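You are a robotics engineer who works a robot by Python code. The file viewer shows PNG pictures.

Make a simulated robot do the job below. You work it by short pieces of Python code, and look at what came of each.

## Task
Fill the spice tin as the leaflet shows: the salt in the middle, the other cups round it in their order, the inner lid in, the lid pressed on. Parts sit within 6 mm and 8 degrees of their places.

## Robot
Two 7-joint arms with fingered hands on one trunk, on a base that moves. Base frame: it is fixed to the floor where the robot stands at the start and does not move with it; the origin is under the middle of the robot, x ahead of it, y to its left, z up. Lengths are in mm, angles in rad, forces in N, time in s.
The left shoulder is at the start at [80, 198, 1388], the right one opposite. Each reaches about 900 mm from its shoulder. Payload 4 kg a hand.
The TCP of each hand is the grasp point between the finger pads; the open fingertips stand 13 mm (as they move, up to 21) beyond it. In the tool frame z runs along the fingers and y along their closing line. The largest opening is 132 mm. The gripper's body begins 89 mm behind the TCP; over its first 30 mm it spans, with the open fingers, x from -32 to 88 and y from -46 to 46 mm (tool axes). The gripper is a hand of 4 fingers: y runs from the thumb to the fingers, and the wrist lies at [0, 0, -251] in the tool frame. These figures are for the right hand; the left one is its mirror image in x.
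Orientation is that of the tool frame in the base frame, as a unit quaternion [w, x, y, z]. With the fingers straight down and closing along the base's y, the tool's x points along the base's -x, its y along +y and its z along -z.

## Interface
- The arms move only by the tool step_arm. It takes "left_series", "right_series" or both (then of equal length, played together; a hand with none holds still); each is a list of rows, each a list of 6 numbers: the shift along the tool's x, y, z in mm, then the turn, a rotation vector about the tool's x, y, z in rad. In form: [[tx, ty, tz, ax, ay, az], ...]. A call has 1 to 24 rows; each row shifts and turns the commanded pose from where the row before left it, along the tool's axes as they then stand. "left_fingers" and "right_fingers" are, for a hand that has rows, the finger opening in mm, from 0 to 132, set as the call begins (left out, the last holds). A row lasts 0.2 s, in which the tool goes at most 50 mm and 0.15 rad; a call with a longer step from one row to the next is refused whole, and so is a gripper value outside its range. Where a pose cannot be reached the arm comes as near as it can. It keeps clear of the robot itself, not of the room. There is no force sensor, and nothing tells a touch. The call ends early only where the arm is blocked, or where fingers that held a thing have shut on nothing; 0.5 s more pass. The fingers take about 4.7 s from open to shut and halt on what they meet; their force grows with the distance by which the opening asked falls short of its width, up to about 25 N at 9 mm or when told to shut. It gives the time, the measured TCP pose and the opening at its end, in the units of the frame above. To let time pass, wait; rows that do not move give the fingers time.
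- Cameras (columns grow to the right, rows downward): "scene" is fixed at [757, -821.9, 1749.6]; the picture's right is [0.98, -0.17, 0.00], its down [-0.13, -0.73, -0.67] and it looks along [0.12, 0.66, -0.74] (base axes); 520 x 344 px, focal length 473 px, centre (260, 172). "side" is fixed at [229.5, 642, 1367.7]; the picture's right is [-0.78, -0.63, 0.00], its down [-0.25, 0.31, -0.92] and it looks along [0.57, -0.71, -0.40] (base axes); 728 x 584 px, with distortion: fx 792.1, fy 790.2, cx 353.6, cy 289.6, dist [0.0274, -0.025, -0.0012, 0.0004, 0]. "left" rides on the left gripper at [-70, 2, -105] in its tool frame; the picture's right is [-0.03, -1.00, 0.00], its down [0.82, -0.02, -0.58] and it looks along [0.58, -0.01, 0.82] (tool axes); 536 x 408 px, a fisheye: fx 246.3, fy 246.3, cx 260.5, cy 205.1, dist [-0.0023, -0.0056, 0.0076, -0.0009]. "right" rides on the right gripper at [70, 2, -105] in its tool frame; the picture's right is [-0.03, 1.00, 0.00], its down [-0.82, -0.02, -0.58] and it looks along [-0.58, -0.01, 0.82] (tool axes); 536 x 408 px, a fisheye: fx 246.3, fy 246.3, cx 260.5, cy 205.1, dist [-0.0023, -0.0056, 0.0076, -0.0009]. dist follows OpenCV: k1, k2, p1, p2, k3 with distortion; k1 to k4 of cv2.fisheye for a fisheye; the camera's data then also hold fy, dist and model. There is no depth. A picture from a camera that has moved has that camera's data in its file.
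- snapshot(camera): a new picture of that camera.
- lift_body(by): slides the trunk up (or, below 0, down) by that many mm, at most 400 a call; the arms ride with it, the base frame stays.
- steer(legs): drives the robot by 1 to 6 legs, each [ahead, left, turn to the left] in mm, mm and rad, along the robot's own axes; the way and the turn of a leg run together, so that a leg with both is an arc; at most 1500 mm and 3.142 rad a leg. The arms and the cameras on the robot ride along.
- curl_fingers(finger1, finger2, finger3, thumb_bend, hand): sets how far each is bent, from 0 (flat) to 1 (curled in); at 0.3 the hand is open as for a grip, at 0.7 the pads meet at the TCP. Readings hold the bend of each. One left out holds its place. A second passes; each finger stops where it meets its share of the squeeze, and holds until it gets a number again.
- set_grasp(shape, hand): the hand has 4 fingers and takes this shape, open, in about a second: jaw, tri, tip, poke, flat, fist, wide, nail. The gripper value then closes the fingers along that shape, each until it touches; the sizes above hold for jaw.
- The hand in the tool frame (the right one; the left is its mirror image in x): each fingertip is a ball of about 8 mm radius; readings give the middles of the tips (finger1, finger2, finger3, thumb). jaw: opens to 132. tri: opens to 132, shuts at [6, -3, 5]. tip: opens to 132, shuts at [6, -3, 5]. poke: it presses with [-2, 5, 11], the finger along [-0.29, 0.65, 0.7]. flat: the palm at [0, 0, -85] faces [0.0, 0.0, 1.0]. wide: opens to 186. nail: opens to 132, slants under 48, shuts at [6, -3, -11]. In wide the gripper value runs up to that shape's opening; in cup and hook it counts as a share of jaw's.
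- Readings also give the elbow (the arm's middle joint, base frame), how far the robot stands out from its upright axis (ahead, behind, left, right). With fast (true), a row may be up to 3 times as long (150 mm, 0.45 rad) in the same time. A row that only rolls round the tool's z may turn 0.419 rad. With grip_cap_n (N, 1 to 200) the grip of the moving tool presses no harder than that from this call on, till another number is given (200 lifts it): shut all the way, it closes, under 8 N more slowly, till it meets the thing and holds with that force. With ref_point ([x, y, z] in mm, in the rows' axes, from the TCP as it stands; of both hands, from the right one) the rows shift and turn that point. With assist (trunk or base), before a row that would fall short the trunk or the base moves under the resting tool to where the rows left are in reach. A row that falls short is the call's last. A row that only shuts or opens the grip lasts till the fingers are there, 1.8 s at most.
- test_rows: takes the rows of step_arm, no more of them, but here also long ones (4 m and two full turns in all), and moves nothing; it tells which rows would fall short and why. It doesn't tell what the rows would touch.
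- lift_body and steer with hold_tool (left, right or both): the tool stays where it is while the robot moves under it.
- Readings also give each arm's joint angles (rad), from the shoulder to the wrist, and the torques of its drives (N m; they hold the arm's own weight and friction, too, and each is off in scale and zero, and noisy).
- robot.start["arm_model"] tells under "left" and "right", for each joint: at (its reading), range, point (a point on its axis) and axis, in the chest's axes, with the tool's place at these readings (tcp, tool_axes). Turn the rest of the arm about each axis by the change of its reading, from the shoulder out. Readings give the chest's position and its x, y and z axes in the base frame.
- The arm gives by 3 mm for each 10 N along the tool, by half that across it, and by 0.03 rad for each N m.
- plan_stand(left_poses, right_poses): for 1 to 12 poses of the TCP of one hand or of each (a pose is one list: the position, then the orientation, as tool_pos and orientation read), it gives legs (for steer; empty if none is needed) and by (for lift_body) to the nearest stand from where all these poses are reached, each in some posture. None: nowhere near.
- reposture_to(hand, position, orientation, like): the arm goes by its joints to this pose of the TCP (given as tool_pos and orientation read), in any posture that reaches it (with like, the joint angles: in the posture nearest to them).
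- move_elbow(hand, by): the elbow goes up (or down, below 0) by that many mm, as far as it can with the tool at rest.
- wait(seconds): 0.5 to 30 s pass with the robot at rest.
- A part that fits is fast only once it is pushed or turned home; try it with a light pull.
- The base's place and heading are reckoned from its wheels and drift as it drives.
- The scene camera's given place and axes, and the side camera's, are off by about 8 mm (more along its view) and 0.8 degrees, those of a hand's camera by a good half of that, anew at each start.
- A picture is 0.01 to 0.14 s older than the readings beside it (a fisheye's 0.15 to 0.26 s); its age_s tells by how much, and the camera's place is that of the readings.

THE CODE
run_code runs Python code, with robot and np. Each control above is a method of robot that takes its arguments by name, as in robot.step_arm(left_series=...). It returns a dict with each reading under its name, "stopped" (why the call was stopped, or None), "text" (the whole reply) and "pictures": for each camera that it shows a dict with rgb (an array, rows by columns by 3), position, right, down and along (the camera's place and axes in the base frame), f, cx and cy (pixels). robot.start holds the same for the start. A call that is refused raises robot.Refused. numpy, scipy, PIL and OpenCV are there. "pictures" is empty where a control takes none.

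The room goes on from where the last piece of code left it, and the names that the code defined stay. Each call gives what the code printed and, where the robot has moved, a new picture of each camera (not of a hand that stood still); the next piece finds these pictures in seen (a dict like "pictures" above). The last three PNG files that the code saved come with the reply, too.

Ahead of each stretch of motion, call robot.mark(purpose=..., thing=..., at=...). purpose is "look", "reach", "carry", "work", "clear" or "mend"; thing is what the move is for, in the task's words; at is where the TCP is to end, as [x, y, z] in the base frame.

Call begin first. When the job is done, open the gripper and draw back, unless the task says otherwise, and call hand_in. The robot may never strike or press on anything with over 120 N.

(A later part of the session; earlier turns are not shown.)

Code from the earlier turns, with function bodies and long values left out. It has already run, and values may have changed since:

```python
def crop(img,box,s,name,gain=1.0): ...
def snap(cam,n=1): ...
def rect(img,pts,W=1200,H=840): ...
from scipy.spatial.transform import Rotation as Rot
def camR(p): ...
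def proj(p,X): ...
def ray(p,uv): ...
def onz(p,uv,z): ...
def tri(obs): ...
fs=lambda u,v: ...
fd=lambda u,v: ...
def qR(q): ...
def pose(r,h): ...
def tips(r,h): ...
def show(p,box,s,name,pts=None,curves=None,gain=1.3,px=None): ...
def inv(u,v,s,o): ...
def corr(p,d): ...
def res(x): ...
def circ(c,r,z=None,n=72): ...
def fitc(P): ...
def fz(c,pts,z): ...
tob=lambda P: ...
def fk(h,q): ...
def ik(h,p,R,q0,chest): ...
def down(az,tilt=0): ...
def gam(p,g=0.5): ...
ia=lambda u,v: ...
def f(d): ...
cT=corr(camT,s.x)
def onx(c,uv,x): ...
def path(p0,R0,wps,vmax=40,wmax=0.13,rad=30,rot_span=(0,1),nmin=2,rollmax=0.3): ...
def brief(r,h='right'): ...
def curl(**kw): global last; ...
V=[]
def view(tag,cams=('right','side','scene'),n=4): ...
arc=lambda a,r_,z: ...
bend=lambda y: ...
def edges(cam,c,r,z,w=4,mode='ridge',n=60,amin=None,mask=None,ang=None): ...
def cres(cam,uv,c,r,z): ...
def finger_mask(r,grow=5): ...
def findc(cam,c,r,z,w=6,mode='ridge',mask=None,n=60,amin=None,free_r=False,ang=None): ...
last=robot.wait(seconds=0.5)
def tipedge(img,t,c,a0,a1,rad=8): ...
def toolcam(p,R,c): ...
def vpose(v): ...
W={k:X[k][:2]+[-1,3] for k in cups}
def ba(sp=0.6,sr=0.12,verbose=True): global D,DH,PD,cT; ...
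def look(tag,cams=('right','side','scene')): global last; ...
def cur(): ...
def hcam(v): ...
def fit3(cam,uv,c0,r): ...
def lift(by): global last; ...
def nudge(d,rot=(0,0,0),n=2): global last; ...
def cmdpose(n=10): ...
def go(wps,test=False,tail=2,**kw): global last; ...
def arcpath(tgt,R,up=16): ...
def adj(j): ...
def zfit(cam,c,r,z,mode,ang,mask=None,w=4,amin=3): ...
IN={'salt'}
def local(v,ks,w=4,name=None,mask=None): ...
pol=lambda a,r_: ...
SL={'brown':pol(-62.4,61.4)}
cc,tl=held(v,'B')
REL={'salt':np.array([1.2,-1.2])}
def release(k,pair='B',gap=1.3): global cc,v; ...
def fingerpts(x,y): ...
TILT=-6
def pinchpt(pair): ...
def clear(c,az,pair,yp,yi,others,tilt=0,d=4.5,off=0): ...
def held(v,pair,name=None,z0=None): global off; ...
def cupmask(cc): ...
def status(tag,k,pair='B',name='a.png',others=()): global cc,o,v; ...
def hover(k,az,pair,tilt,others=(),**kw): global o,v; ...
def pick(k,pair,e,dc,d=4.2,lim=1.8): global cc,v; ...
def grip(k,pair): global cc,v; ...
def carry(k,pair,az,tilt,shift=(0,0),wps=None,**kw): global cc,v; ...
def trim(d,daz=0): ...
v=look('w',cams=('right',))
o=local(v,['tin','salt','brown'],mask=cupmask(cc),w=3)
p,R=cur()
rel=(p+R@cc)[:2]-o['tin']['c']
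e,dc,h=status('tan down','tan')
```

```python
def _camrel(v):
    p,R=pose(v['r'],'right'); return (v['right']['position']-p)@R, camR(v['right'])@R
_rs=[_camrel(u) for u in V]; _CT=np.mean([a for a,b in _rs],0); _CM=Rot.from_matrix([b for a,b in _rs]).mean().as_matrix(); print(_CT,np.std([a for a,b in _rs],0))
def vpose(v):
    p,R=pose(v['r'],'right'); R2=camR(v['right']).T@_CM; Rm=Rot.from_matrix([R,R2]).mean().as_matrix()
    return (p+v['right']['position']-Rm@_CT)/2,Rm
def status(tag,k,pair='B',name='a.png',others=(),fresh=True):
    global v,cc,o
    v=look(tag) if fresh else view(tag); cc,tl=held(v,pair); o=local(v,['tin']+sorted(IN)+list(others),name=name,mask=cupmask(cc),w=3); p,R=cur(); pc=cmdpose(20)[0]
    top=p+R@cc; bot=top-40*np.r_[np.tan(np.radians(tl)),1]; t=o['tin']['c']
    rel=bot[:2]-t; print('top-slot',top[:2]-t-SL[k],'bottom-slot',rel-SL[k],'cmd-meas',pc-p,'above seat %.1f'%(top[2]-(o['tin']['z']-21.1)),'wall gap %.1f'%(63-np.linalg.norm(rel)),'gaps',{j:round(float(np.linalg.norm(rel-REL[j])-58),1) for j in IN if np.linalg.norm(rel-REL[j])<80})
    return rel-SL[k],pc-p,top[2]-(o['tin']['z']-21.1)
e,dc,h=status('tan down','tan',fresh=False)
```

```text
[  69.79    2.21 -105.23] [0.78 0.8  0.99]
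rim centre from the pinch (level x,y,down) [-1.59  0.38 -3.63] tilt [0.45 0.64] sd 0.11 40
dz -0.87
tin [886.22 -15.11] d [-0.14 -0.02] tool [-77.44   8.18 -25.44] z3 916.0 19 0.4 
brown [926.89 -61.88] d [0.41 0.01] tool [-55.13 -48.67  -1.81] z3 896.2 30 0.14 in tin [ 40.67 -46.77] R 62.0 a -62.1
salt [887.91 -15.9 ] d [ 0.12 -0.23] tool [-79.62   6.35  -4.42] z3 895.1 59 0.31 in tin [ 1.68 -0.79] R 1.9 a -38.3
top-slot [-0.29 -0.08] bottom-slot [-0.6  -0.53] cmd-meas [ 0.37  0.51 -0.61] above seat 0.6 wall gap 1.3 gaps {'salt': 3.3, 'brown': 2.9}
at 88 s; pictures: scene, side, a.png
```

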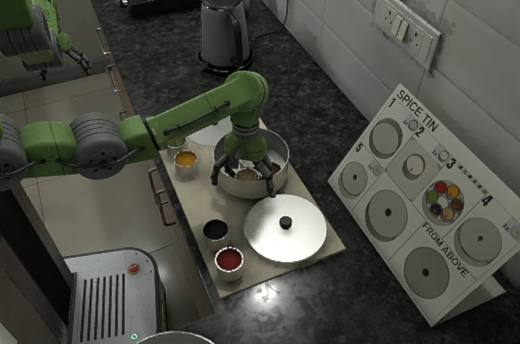

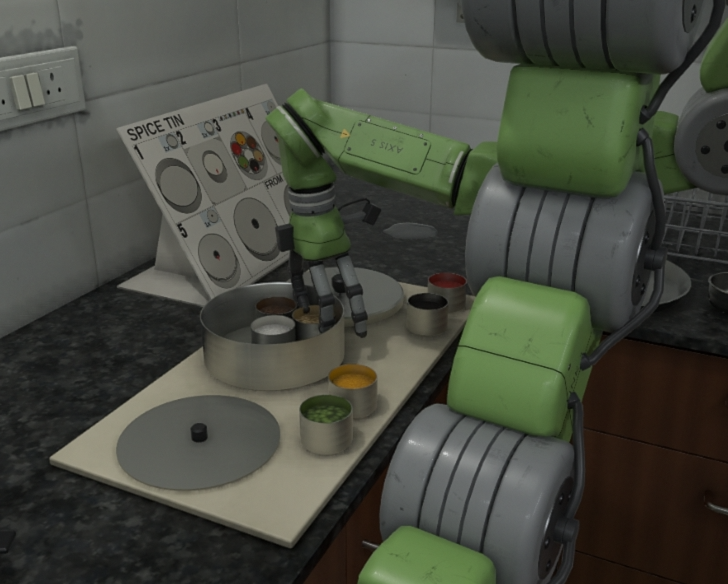

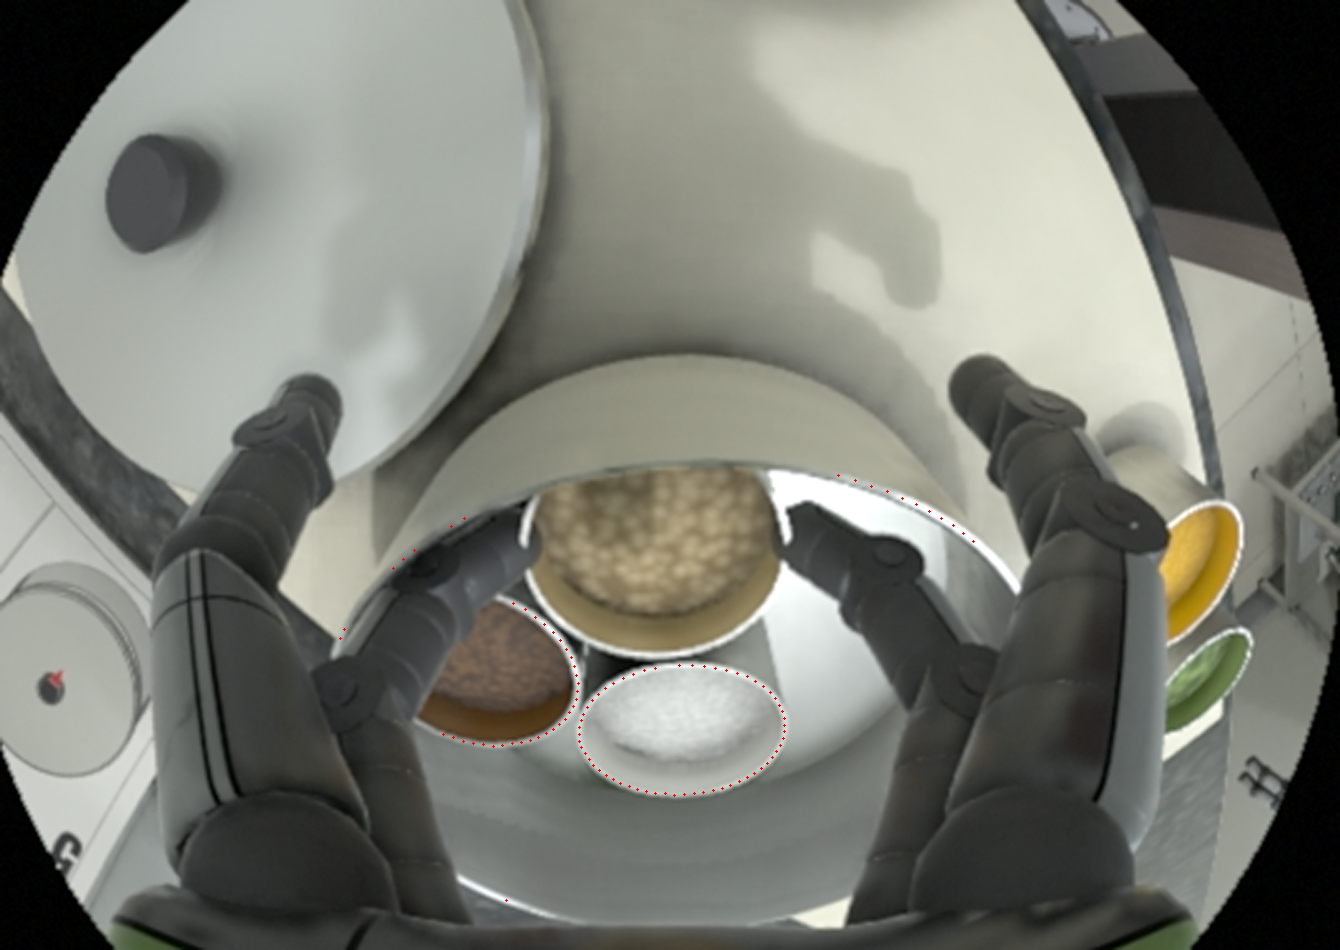

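```python
def leave(k,pair='B',gap=0.5):
    global v,o
    release(k,pair,gap); t=last['right_fingertips']; i,j=(1,2) if pair=='B' else (0,3); assert t[i][1]-t[j][1]>73.5
    lift(min(72,last['trunk travel left (down, up)'][1]-4))
    v=view('above '+k); o=local(v,['tin']+sorted(IN),name='b.png',w=4)
    for j in IN:
        if j in o and len(o[j]['uv'])>25: REL[j]=o[j]['rel']; W[j]=W['tin']+REL[j]
leave('tan')
robot.mark(purpose='reach',thing='black cup',at=[757,-205,895])
curl(finger2=bend(44),finger3=bend(44))
e,dc=hover('black',163,'B',TILT,['red','tin'])
```

```text
t 89.4 stop None pos [859.4 -91.  898. ] az 244.4 lean [-2.46 -5.33] q [-0.274, 0.035, 0.986, 0.737, 2.22, 2.302, -0.136] chest z 1352.9
   tips [[18.6, 68.8, 5.2], [-18.3, 39.5, 6.3], [-18.1, -31.2, 5.6], [19.2, -70.8, 5.0]] [0.33, 0.51, 0.56, 0.35]
rim centre from the pinch (level x,y,down) [-0.49 -1.7  -3.61] tilt [-0.06 -0.15] sd 0.09 43
cup moved [ 1.1  -2.08  0.14]
Traceback (most recent call last):
  File "code55", line 9, in <module>
    leave('tan')
    ~~~~~^^^^^^^
  File "code55", line 4, in leave
    release(k,pair,gap); t=last['right_fingertips']; i,j=(1,2) if pair=='B' else (0,3); assert t[i][1]-t[j][1]>73.5
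                                                                                               ^^^^^^^^^^^^^^^^^^^^
AssertionError
at 89 s; pictures: scene, side, a.png
```

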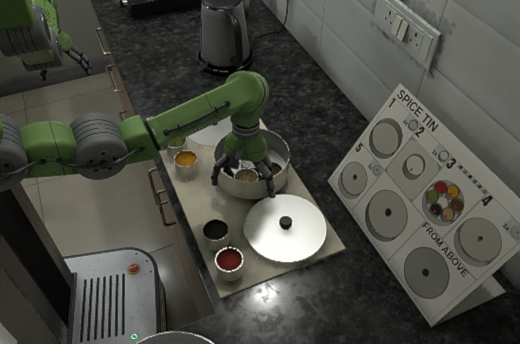

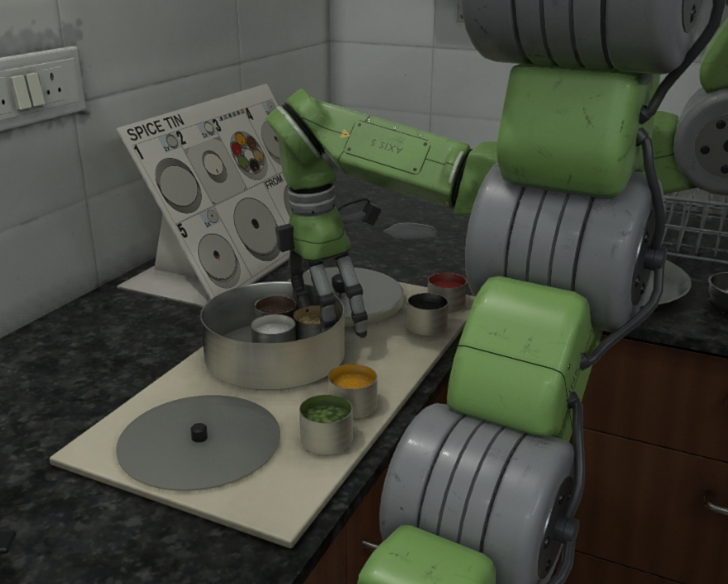

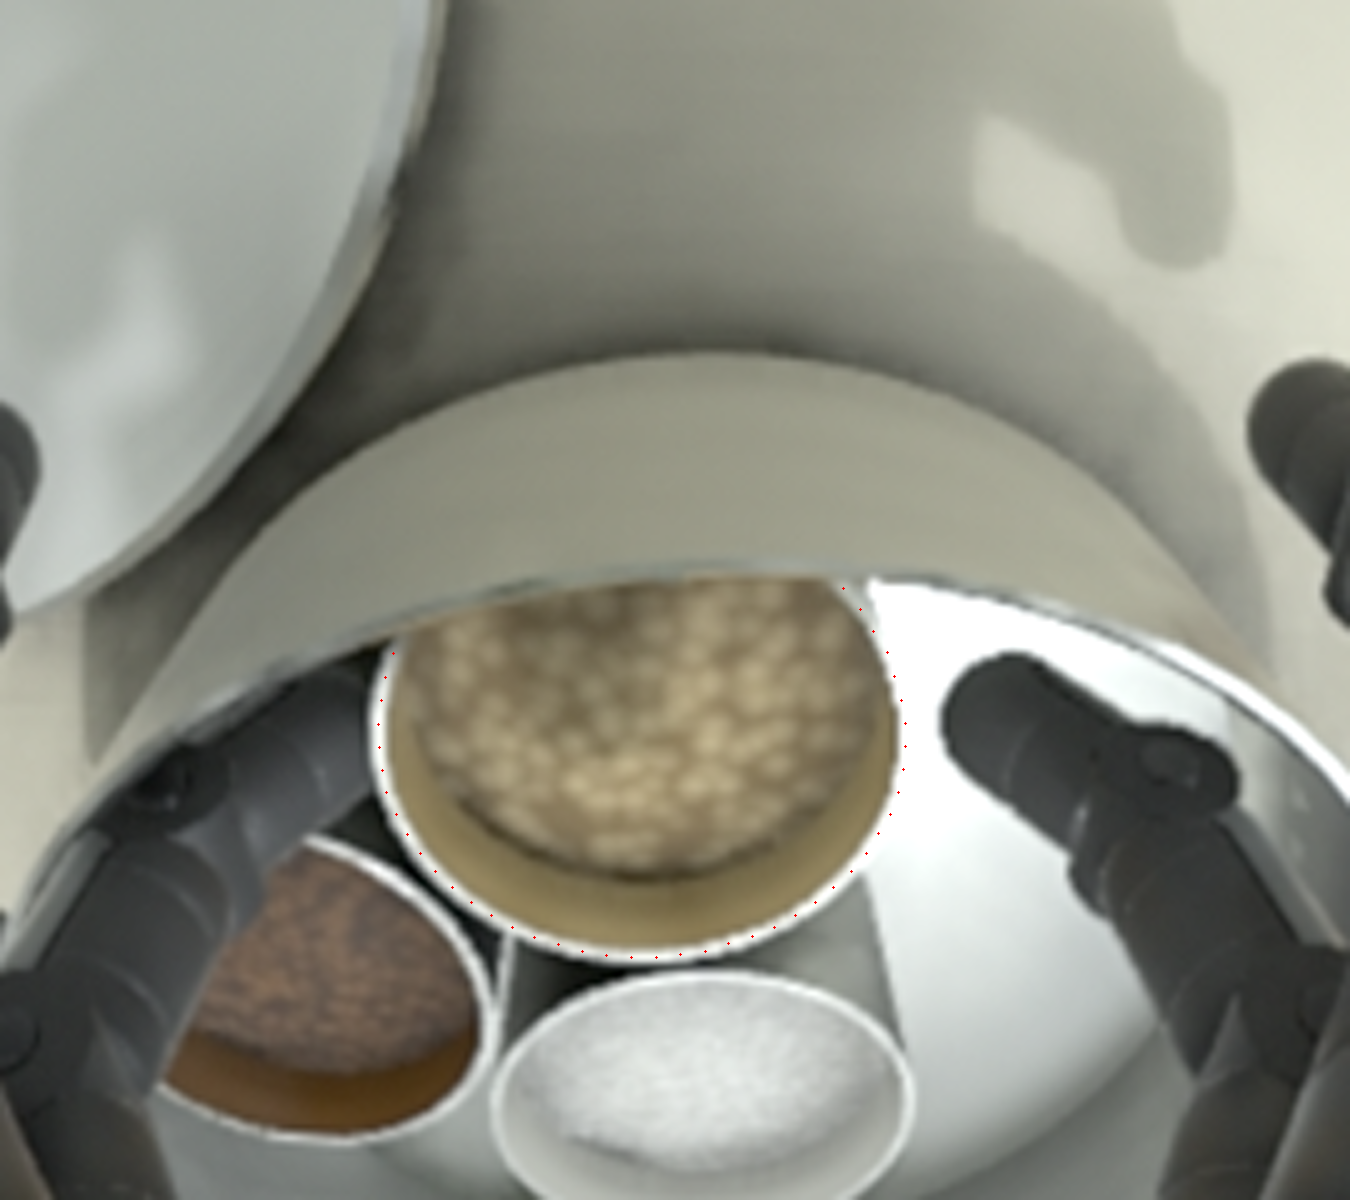

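```python
IN.discard('tan'); robot.mark(purpose='mend',thing='tan cup',at=cur()[0].tolist())
curl(finger2=bend(44.5),finger3=bend(39))
e,dc,h=status('tan free','tan'); brief(last)
```

```text
t 90.7 stop None pos [858.4 -89.7 897.6] az 244.5 lean [-2.45 -5.34] q [-0.274, 0.035, 0.984, 0.737, 2.222, 2.3, -0.136] chest z 1352.9
   tips [[18.6, 68.8, 5.2], [-17.9, 45.8, 5.7], [-17.9, -39.2, 5.0], [19.2, -70.8, 5.0]] [0.33, 0.47, 0.51, 0.35]
rim centre from the pinch (level x,y,down) [-0.43  3.23 -4.08] tilt [-0.2   0.27] sd 0.09 44
tin not found
dz -0.56
brown [929.25 -62.57] d [ 2.77 -0.68] tool [-55.03 -51.33  -2.46] z3 896.4 31 0.22 
salt [889.21 -17.57] d [ 1.43 -1.9 ] tool [-78.3    4.16  -5.05] z3 895.4 59 0.25 
Traceback (most recent call last):
  File "code56", line 4, in <module>
    e,dc,h=status('tan free','tan'); brief(last)
           ~~~~~~^^^^^^^^^^^^^^^^^^
  File "code54", line 11, in status
    top=p+R@cc; bot=top-40*np.r_[np.tan(np.radians(tl)),1]; t=o['tin']['c']
                                                              ~^^^^^^^
KeyError: 'tin'
at 91 s; pictures: scene, side, a.png
```

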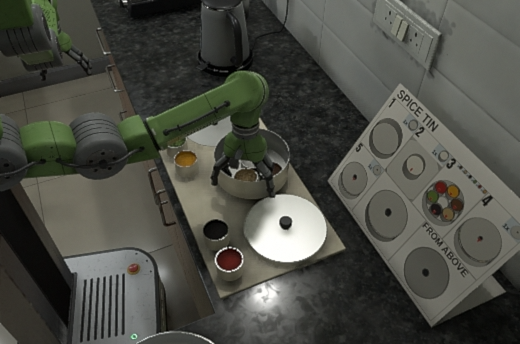

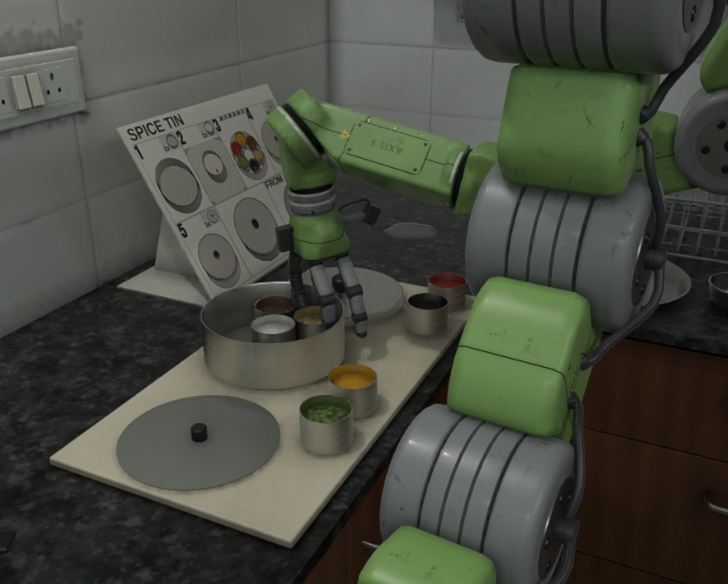

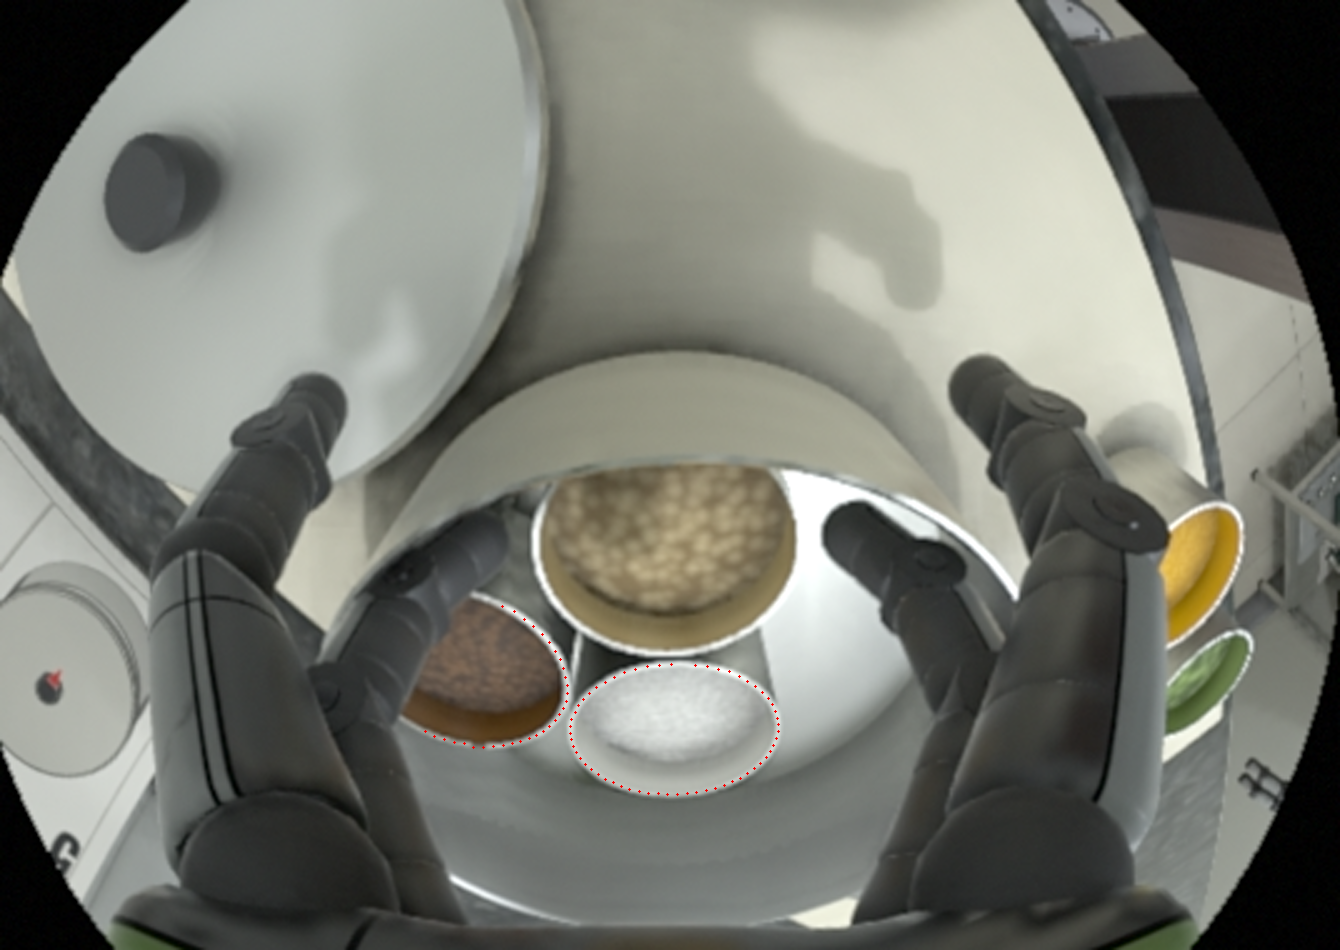

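```python
sh_=np.array([1.6,-1.6]); 
for k in ('tin','salt','brown'): W[k]=W[k]+sh_
curl(finger2=bend(36.6))
v=look('tan pushed'); brief(last); cc,tl=held(v,'B','a.png'); o=local(v,['salt','brown'],w=3)
```

```text
t 92.5 stop None pos [858.9 -90.1 897.6] az 244.5 lean [-2.45 -5.34] q [-0.274, 0.035, 0.984, 0.737, 2.222, 2.299, -0.134] chest z 1352.9
   tips [[18.6, 68.8, 5.2], [-18.2, 38.4, 5.3], [-17.3, -39.2, 5.5], [19.2, -70.8, 5.0]] [0.33, 0.52, 0.51, 0.35]
t 93.0 stop None pos [858.4 -89.6 897.5] az 244.5 lean [-2.45 -5.34] q [-0.274, 0.035, 0.984, 0.737, 2.222, 2.3, -0.136] chest z 1352.9
   tips [[18.6, 68.8, 5.2], [-18.2, 38.4, 5.3], [-18.1, -39.2, 4.2], [19.2, -70.8, 5.0]] [0.33, 0.52, 0.51, 0.35]
rim centre from the pinch (level x,y,down) [-0.3   2.71 -4.71] tilt [-0.02  0.58] sd 0.09 40
dz -0.83
salt [888.54 -17.4 ] d [-0.85 -0.13] tool [-78.34   4.19  -5.5 ] z3 895.1 60 0.29 
brown [928.53 -62.5 ] d [0.45 0.99] tool [-54.98 -51.32  -3.06] z3 895.9 31 0.14
at 93 s; pictures: scene, side, a.png
```

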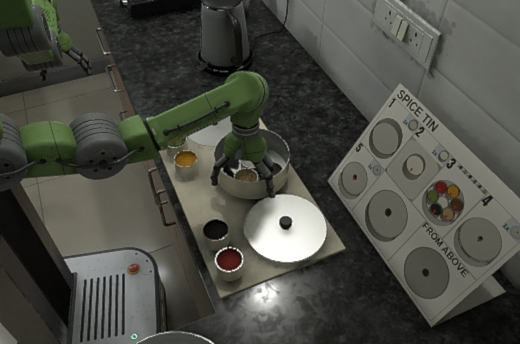

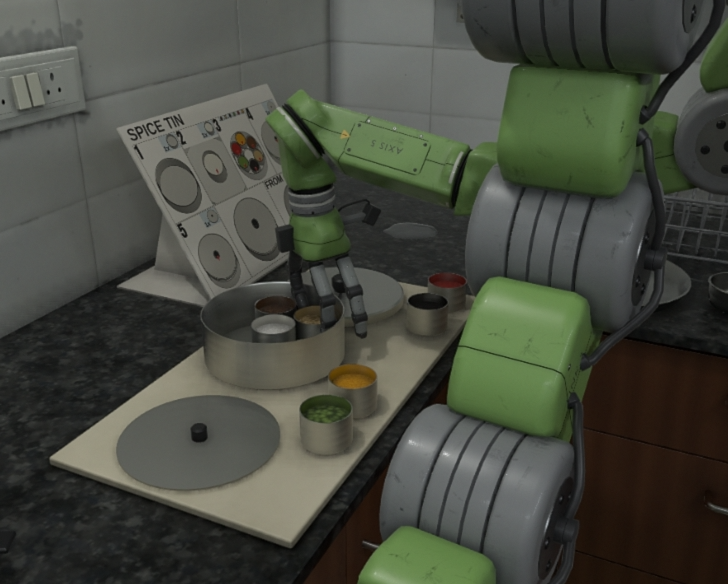

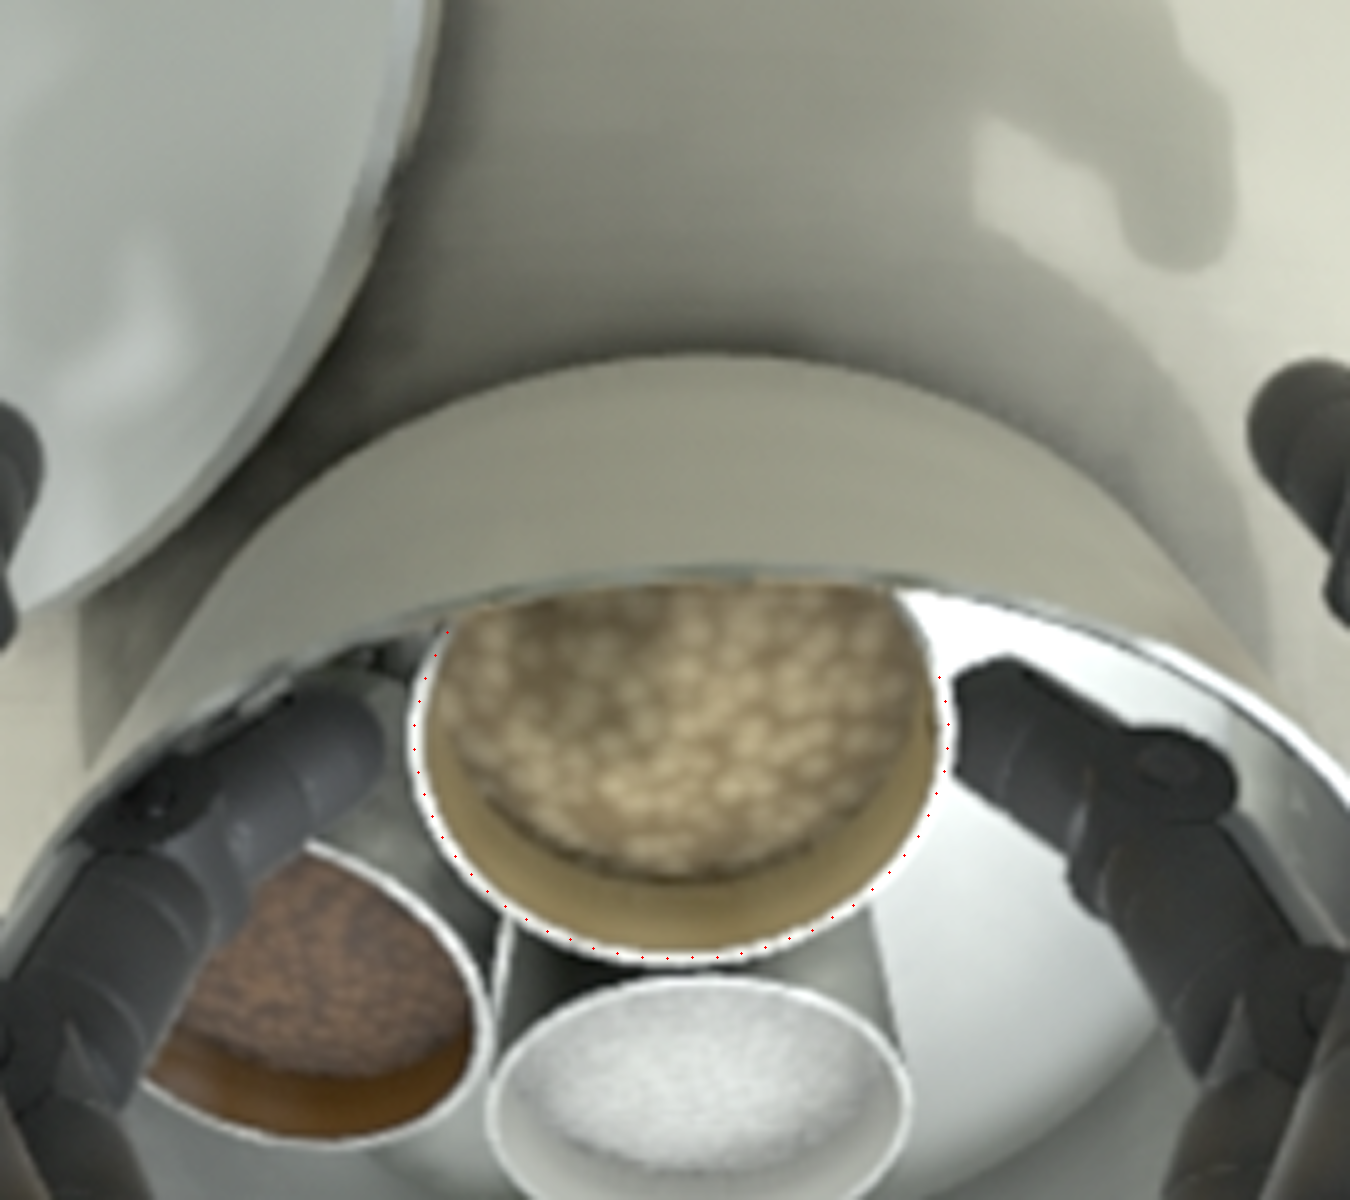

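```python
curl(finger2=bend(33.2))
v=look('tan pushed'); brief(last); cc,tl=held(v,'B','a.png'); o=local(v,['salt','brown'],w=3)
```

```text
t 94.0 stop None pos [858.7 -90.1 897.5] az 244.4 lean [-2.46 -5.33] q [-0.274, 0.037, 0.984, 0.737, 2.222, 2.3, -0.134] chest z 1352.9
   tips [[18.6, 68.8, 5.2], [-17.9, 35.2, 5.0], [-18.1, -39.5, 4.9], [19.2, -70.8, 5.0]] [0.33, 0.54, 0.51, 0.35]
t 94.5 stop None pos [858.7 -90.  897.6] az 244.4 lean [-2.46 -5.33] q [-0.274, 0.037, 0.984, 0.737, 2.222, 2.3, -0.134] chest z 1352.9
   tips [[18.6, 68.8, 5.2], [-17.9, 35.2, 5.0], [-18.1, -39.5, 4.9], [18.5, -72.3, 5.3]] [0.33, 0.54, 0.51, 0.34]
rim centre from the pinch (level x,y,down) [-0.07 -0.39 -4.55] tilt [-0.04  0.31] sd 0.08 41
dz -0.93
salt [888.94 -17.82] d [-0.45 -0.55] tool [-78.39   4.28  -5.27] z3 895.0 60 0.33 
brown [928.95 -62.9 ] d [0.87 0.59] tool [-55.17 -51.29  -2.84] z3 895.8 31 0.15
at 95 s; pictures: scene, side, a.png
```

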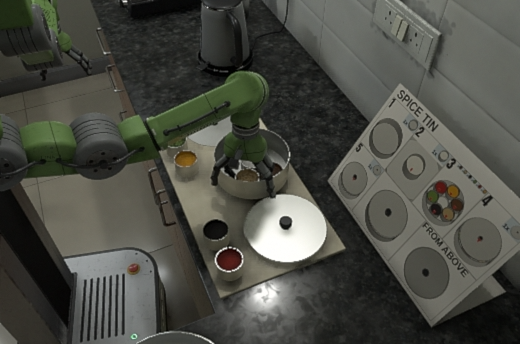

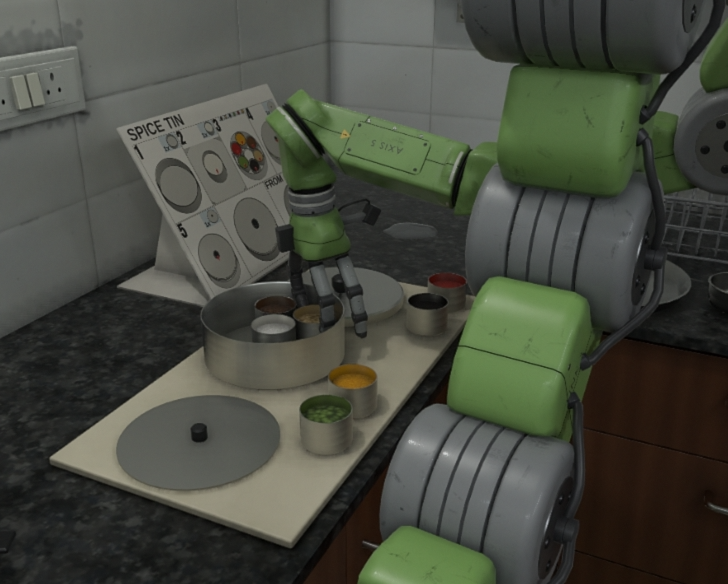

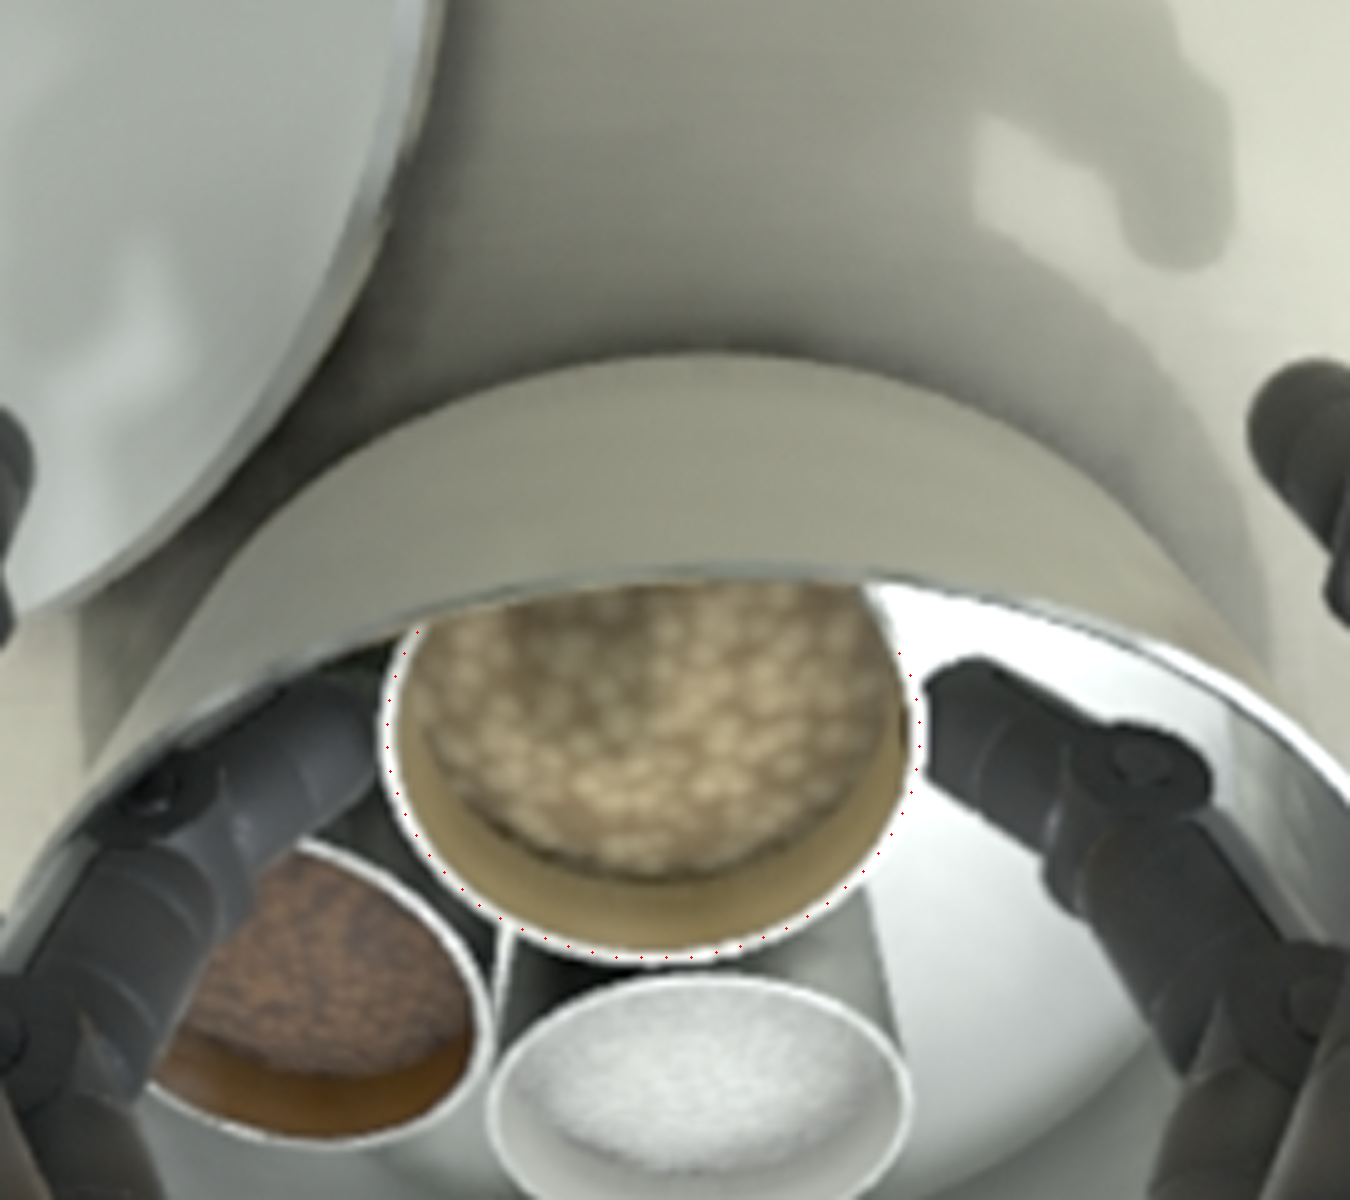

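```python
p,R=cur(); W['tan']=(p+R@cc)[:2]; IN.add('tan')
robot.mark(purpose='clear',thing='tan cup',at=(p+[0,0,72]).tolist())
curl(finger2=bend(44))
lift(72)
v=look('above tan'); o=local(v,['tin']+sorted(IN)+['yellow'],name='b.png',w=4)
```

```text
t 95.4 stop None pos [858.7 -90.  897.6] az 244.4 lean [-2.46 -5.33] q [-0.274, 0.037, 0.984, 0.737, 2.222, 2.3, -0.134] chest z 1352.9
   tips [[18.6, 68.8, 5.2], [-18.3, 44.7, 4.6], [-18.1, -39.5, 4.9], [19.4, -71.3, 5.3]] [0.33, 0.48, 0.51, 0.35]
t 96.8 stop None pos [860.2 -88.5 970.3] az 244.4 lean [-2.46 -5.33] q [-0.274, 0.033, 1.0, 0.719, 2.227, 2.292, -0.127] chest z 1424.8
   tips [[18.6, 68.8, 5.2], [-18.3, 44.7, 4.6], [-17.9, -39.4, 4.8], [19.4, -71.3, 5.3]] [0.33, 0.48, 0.51, 0.35]
   lifted [ 1.5  1.5 72.7] in 1.4 [-834.0, 6.0]
dz -0.75
tin [888.52 -16.69] d [ 0.55 -0.  ] tool [-82.69   5.67  45.27] z3 916.3 136 0.42 
brown [929.85 -62.51] d [1.77 0.98] tool [-61.55 -51.4   68.73] z3 895.9 48 0.14 in tin [ 41.33 -45.82] R 61.7 a -61.0
salt [889.98 -17.33] d [ 0.6  -0.06] tool [-84.91   4.09  66.29] z3 896.1 60 0.16 in tin [ 1.47 -0.64] R 1.6 a -36.7
tan [867.97 -74.17] d [1.21 0.72] tool [-24.46  -0.65  72.51] z3 895.0 52 0.28 in tin [-20.55 -57.48] R 61.0 a -122.8
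yellow [726.53  17.59] d [0.66 0.72] tool [-46.18 166.56  73.18] z3 895.5 18 0.14
at 97 s; pictures: scene, right, left, side, b.png
```

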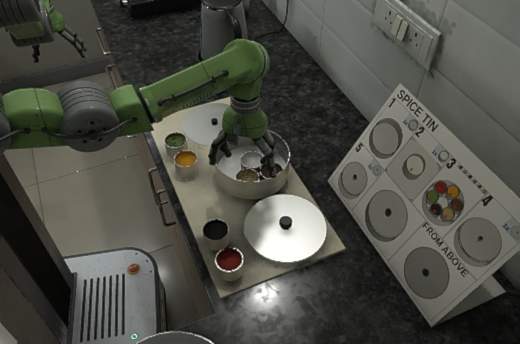

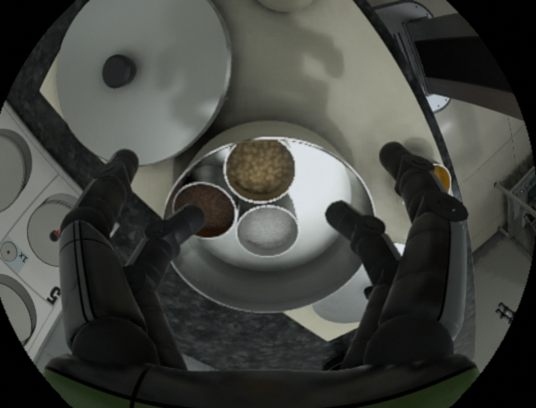

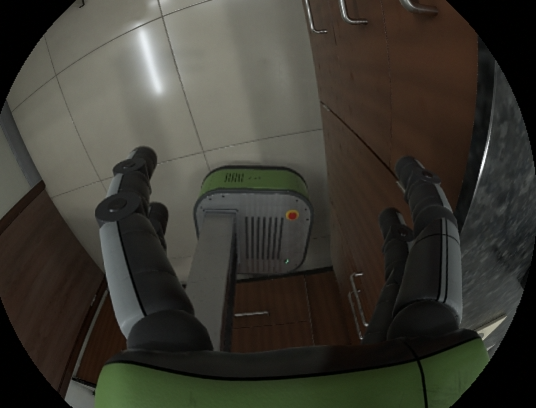

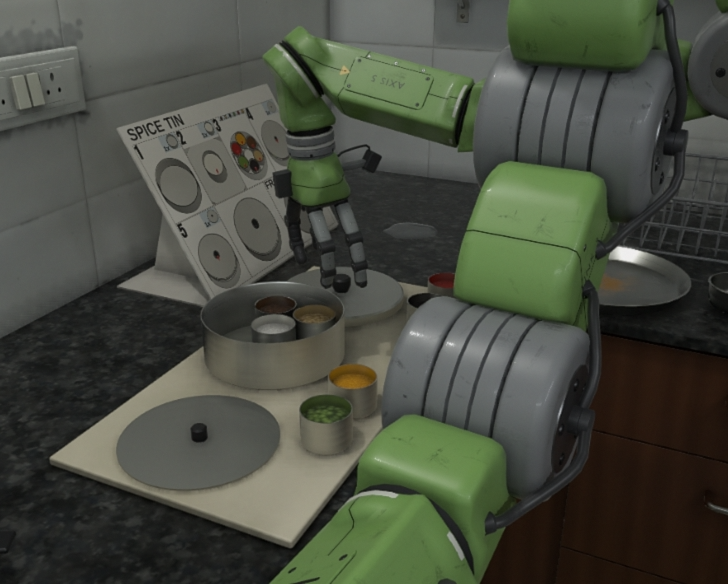

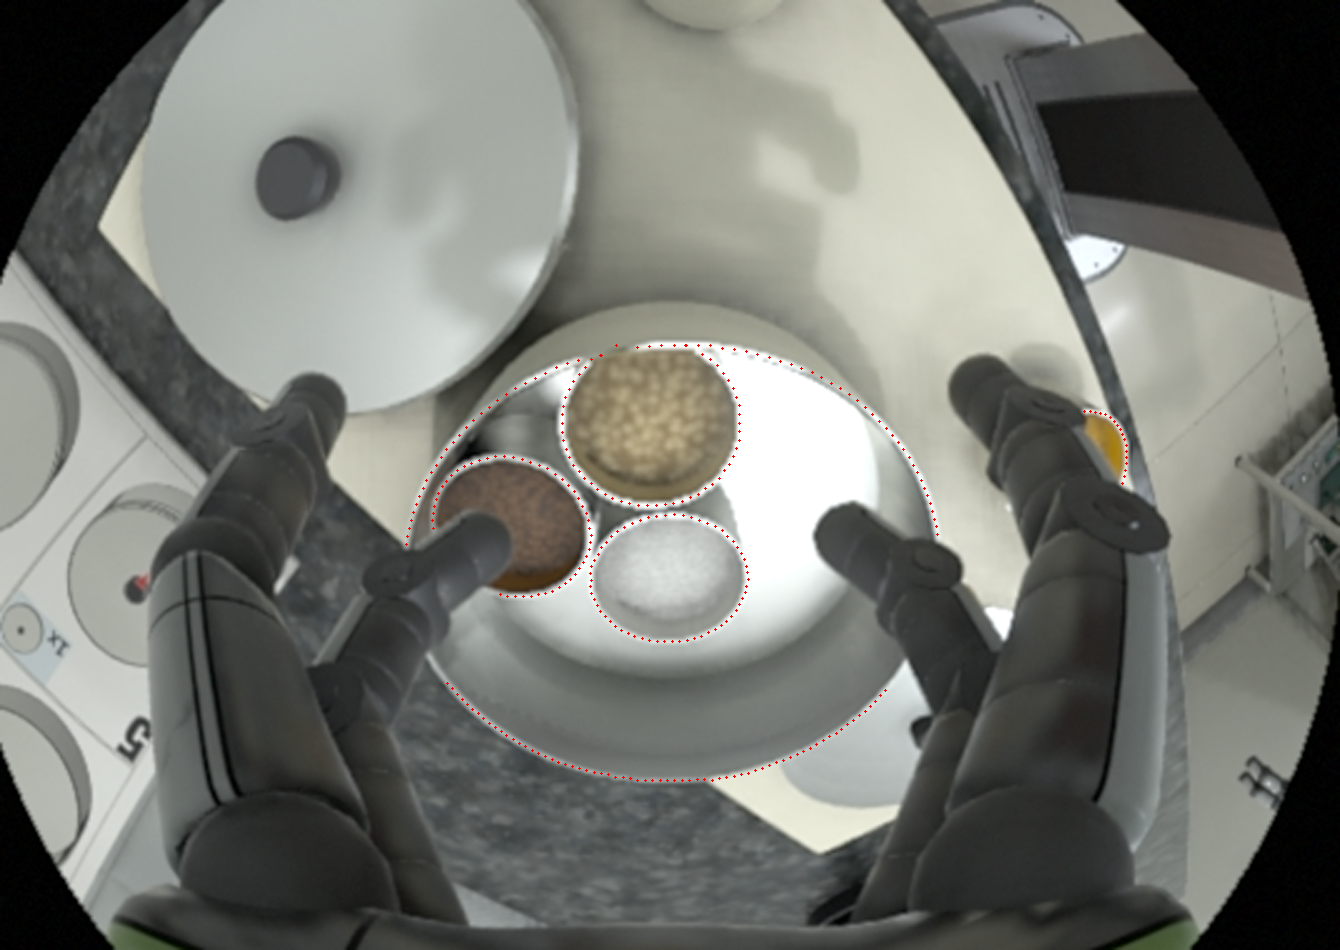

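```python
W['tin']=np.array([888.1,-17.0])
for j in IN: REL[j]=o[j]['rel']; W[j]=W['tin']+REL[j]
vv=[u for u in V if u['tag']=='tan pushed'][-1]; p,R=vpose(vv); tc=np.array([888.94,-17.82])-REL['salt']
q=onx(cT,inv(1150,762,5,(130,70)),-9); q3=onx(cT,inv(158,793,5,(130,70)),-9); print('DIP seen',q,q3,'model',fingerpts(-18,35.2)[0][13],fingerpts(-18,-39.4)[0][13])
P,r_=fingerpts(-18,-39.4); P=p+P@R.T; print('DIP radius',np.linalg.norm(P[13,:2]-tc),'z',P[13,2]+0.9,'max',np.linalg.norm(P[:,:2]-tc,axis=1)[13:18],P[13:18,2]+0.9)
print('to brown',(np.hypot(np.linalg.norm(P[:,:2]-[928.95,-62.9],axis=1)-29,np.maximum(P[:,2]-895.1,0))-r_).min())
def fingerpts(x,y):
    sg=np.sign(y); y=abs(y)
    ch=np.array([[x,sg*y,5],[x,sg*np.interp(y,[5.6,33.5,44.4,74],[21.7,44.5,52.5,67]),np.interp(y,[5.6,44.4,74],[-12.4,-18,-20])],[x,sg*np.interp(y,[5.6,30,44.4,74],[35.8,50,55,55.5]),-50]])
    P=[];r_=[]
    for u in np.linspace(0,1,13): P.append(ch[0]*(1-u)+ch[1]*u); r_.append(8.2)
    P.append(ch[1]); r_.append(KN)
    for u in np.linspace(0,1,10): P.append(ch[1]*(1-u)+ch[2]*u); r_.append(9.5)
    return np.array(P),np.array(r_)
KN=11.3; SL['black']=pol(178.3,60)
for tl in (-6,-10,-14,-18):
    for da in (-6,-8,-10,-12): print(tl,da,[clear(SL['black'],191.4+da,'B',yp,72,[REL[j] for j in IN],tl,d=4) for yp in (33.6,39.4)])
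```

```text
DIP seen [ -9.    48.61 -12.77] [ -9.   -48.96 -14.08] model [-18.    45.75 -16.67] [-18.   -48.83 -17.28]
DIP radius 80.2950536371888 z 914.1500323835961 max [80.3  80.3  80.36 80.43 80.5 ] [914.15 914.15 917.77 921.38 925.  ]
to brown 1.228117162497048
-6 -6 [array([-1.49,  4.  , 35.41,  5.95]), array([-2.96,  1.17, 35.41,  5.95])]
-6 -8 [array([-0.32,  2.79, 37.35,  4.65]), array([-1.59, -0.1 , 37.35,  4.65])]
-6 -10 [array([ 0.87,  1.61, 39.05,  3.32]), array([-0.18, -1.35, 39.05,  3.32])]
-6 -12 [array([ 2.08,  0.45, 40.72,  1.97]), array([ 1.24, -2.58, 40.72,  1.97])]
-10 -6 [array([-1.84,  5.1 , 35.06,  4.88]), array([-3.34,  2.28, 35.06,  4.88])]
-10 -8 [array([-0.72,  3.87, 36.87,  3.62]), array([-1.97,  0.98, 36.87,  3.62])]
-10 -10 [array([ 0.43,  2.67, 38.49,  2.35]), array([-0.57, -0.29, 38.49,  2.35])]
-10 -12 [array([ 1.62,  1.48, 40.11,  1.08]), array([ 0.85, -1.54, 40.11,  1.08])]
-14 -6 [array([-2.26,  6.18, 34.69,  4.08]), array([-3.72,  3.35, 34.69,  4.08])]
-14 -8 [array([-1.18,  4.93, 36.35,  2.92]), array([-2.35,  2.03, 36.35,  2.92])]
-14 -10 [array([-0.05,  3.7 , 37.9 ,  1.76]), array([-0.95,  0.74, 37.9 ,  1.76])]
-14 -12 [array([ 1.13,  2.49, 39.47,  0.63]), array([ 0.46, -0.53, 39.47,  0.63])]
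-18 -6 [array([-2.72,  7.22, 34.3 ,  3.59]), array([-4.1 ,  4.39, 34.3 ,  3.59])]
-18 -8 [array([-1.66,  5.95, 35.81,  2.56]), array([-2.73,  3.05, 35.81,  2.56])]
-18 -10 [array([-0.53,  4.7 , 37.29,  1.57]), array([-1.4 ,  1.73, 37.29,  1.57])]
-18 -12 [array([ 0.64,  3.47, 38.8 ,  0.66]), array([-0.06,  0.44, 38.8 ,  0.66])]
at 97 s; pictures: none, as the robot has not moved
```

```python
TILT=-10
robot.mark(purpose='reach',thing='black cup',at=[757,-205,895])
curl(finger3=bend(44),finger1=bend(72))
e,dc=hover('black',163,'B',TILT,['red','tin'])
```

```text
t 98.2 stop None pos [860.  -88.6 970.5] az 244.4 lean [-2.46 -5.33] q [-0.274, 0.031, 1.002, 0.719, 2.227, 2.293, -0.129] chest z 1424.8
   tips [[18.1, 72.5, 4.9], [-18.3, 44.7, 4.6], [-17.9, -43.5, 4.5], [19.4, -71.3, 5.3]] [0.31, 0.48, 0.48, 0.35]
t 101.4 stop None pos [ 756.9 -205.8  972.2] az 163.0 lean [-9.48  3.03] q [0.061, -0.396, 1.201, 1.007, 2.108, 2.62, 0.744] chest z 1426.6
   tips [[18.1, 72.5, 4.9], [-18.3, 44.7, 4.6], [-17.9, -43.5, 4.5], [18.0, -69.5, 4.5]] [0.31, 0.48, 0.48, 0.35]
   rows 15 err [-1.22  0.01 -0.35]
dz -0.31
black [ 774.61 -211.1 ] d [ 0.37 -0.36] tool [-31.15   0.67  75.27] z3 893.5 59 0.25 
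red [ 793.82 -290.85] d [ 0.55 -0.3 ] tool [-72.08 -70.06  68.02] z3 894.4 46 0.25 
tin [887.94 -17.6 ] d [-0.16 -0.6 ] tool [-78.4  218.78  42.57] z3 914.9 99 0.4 
cup from pinch [-0.76  0.71 71.49] cmd-meas [ 0.28  0.31 -0.11]
at 102 s; pictures: scene, right, side, a.png
```

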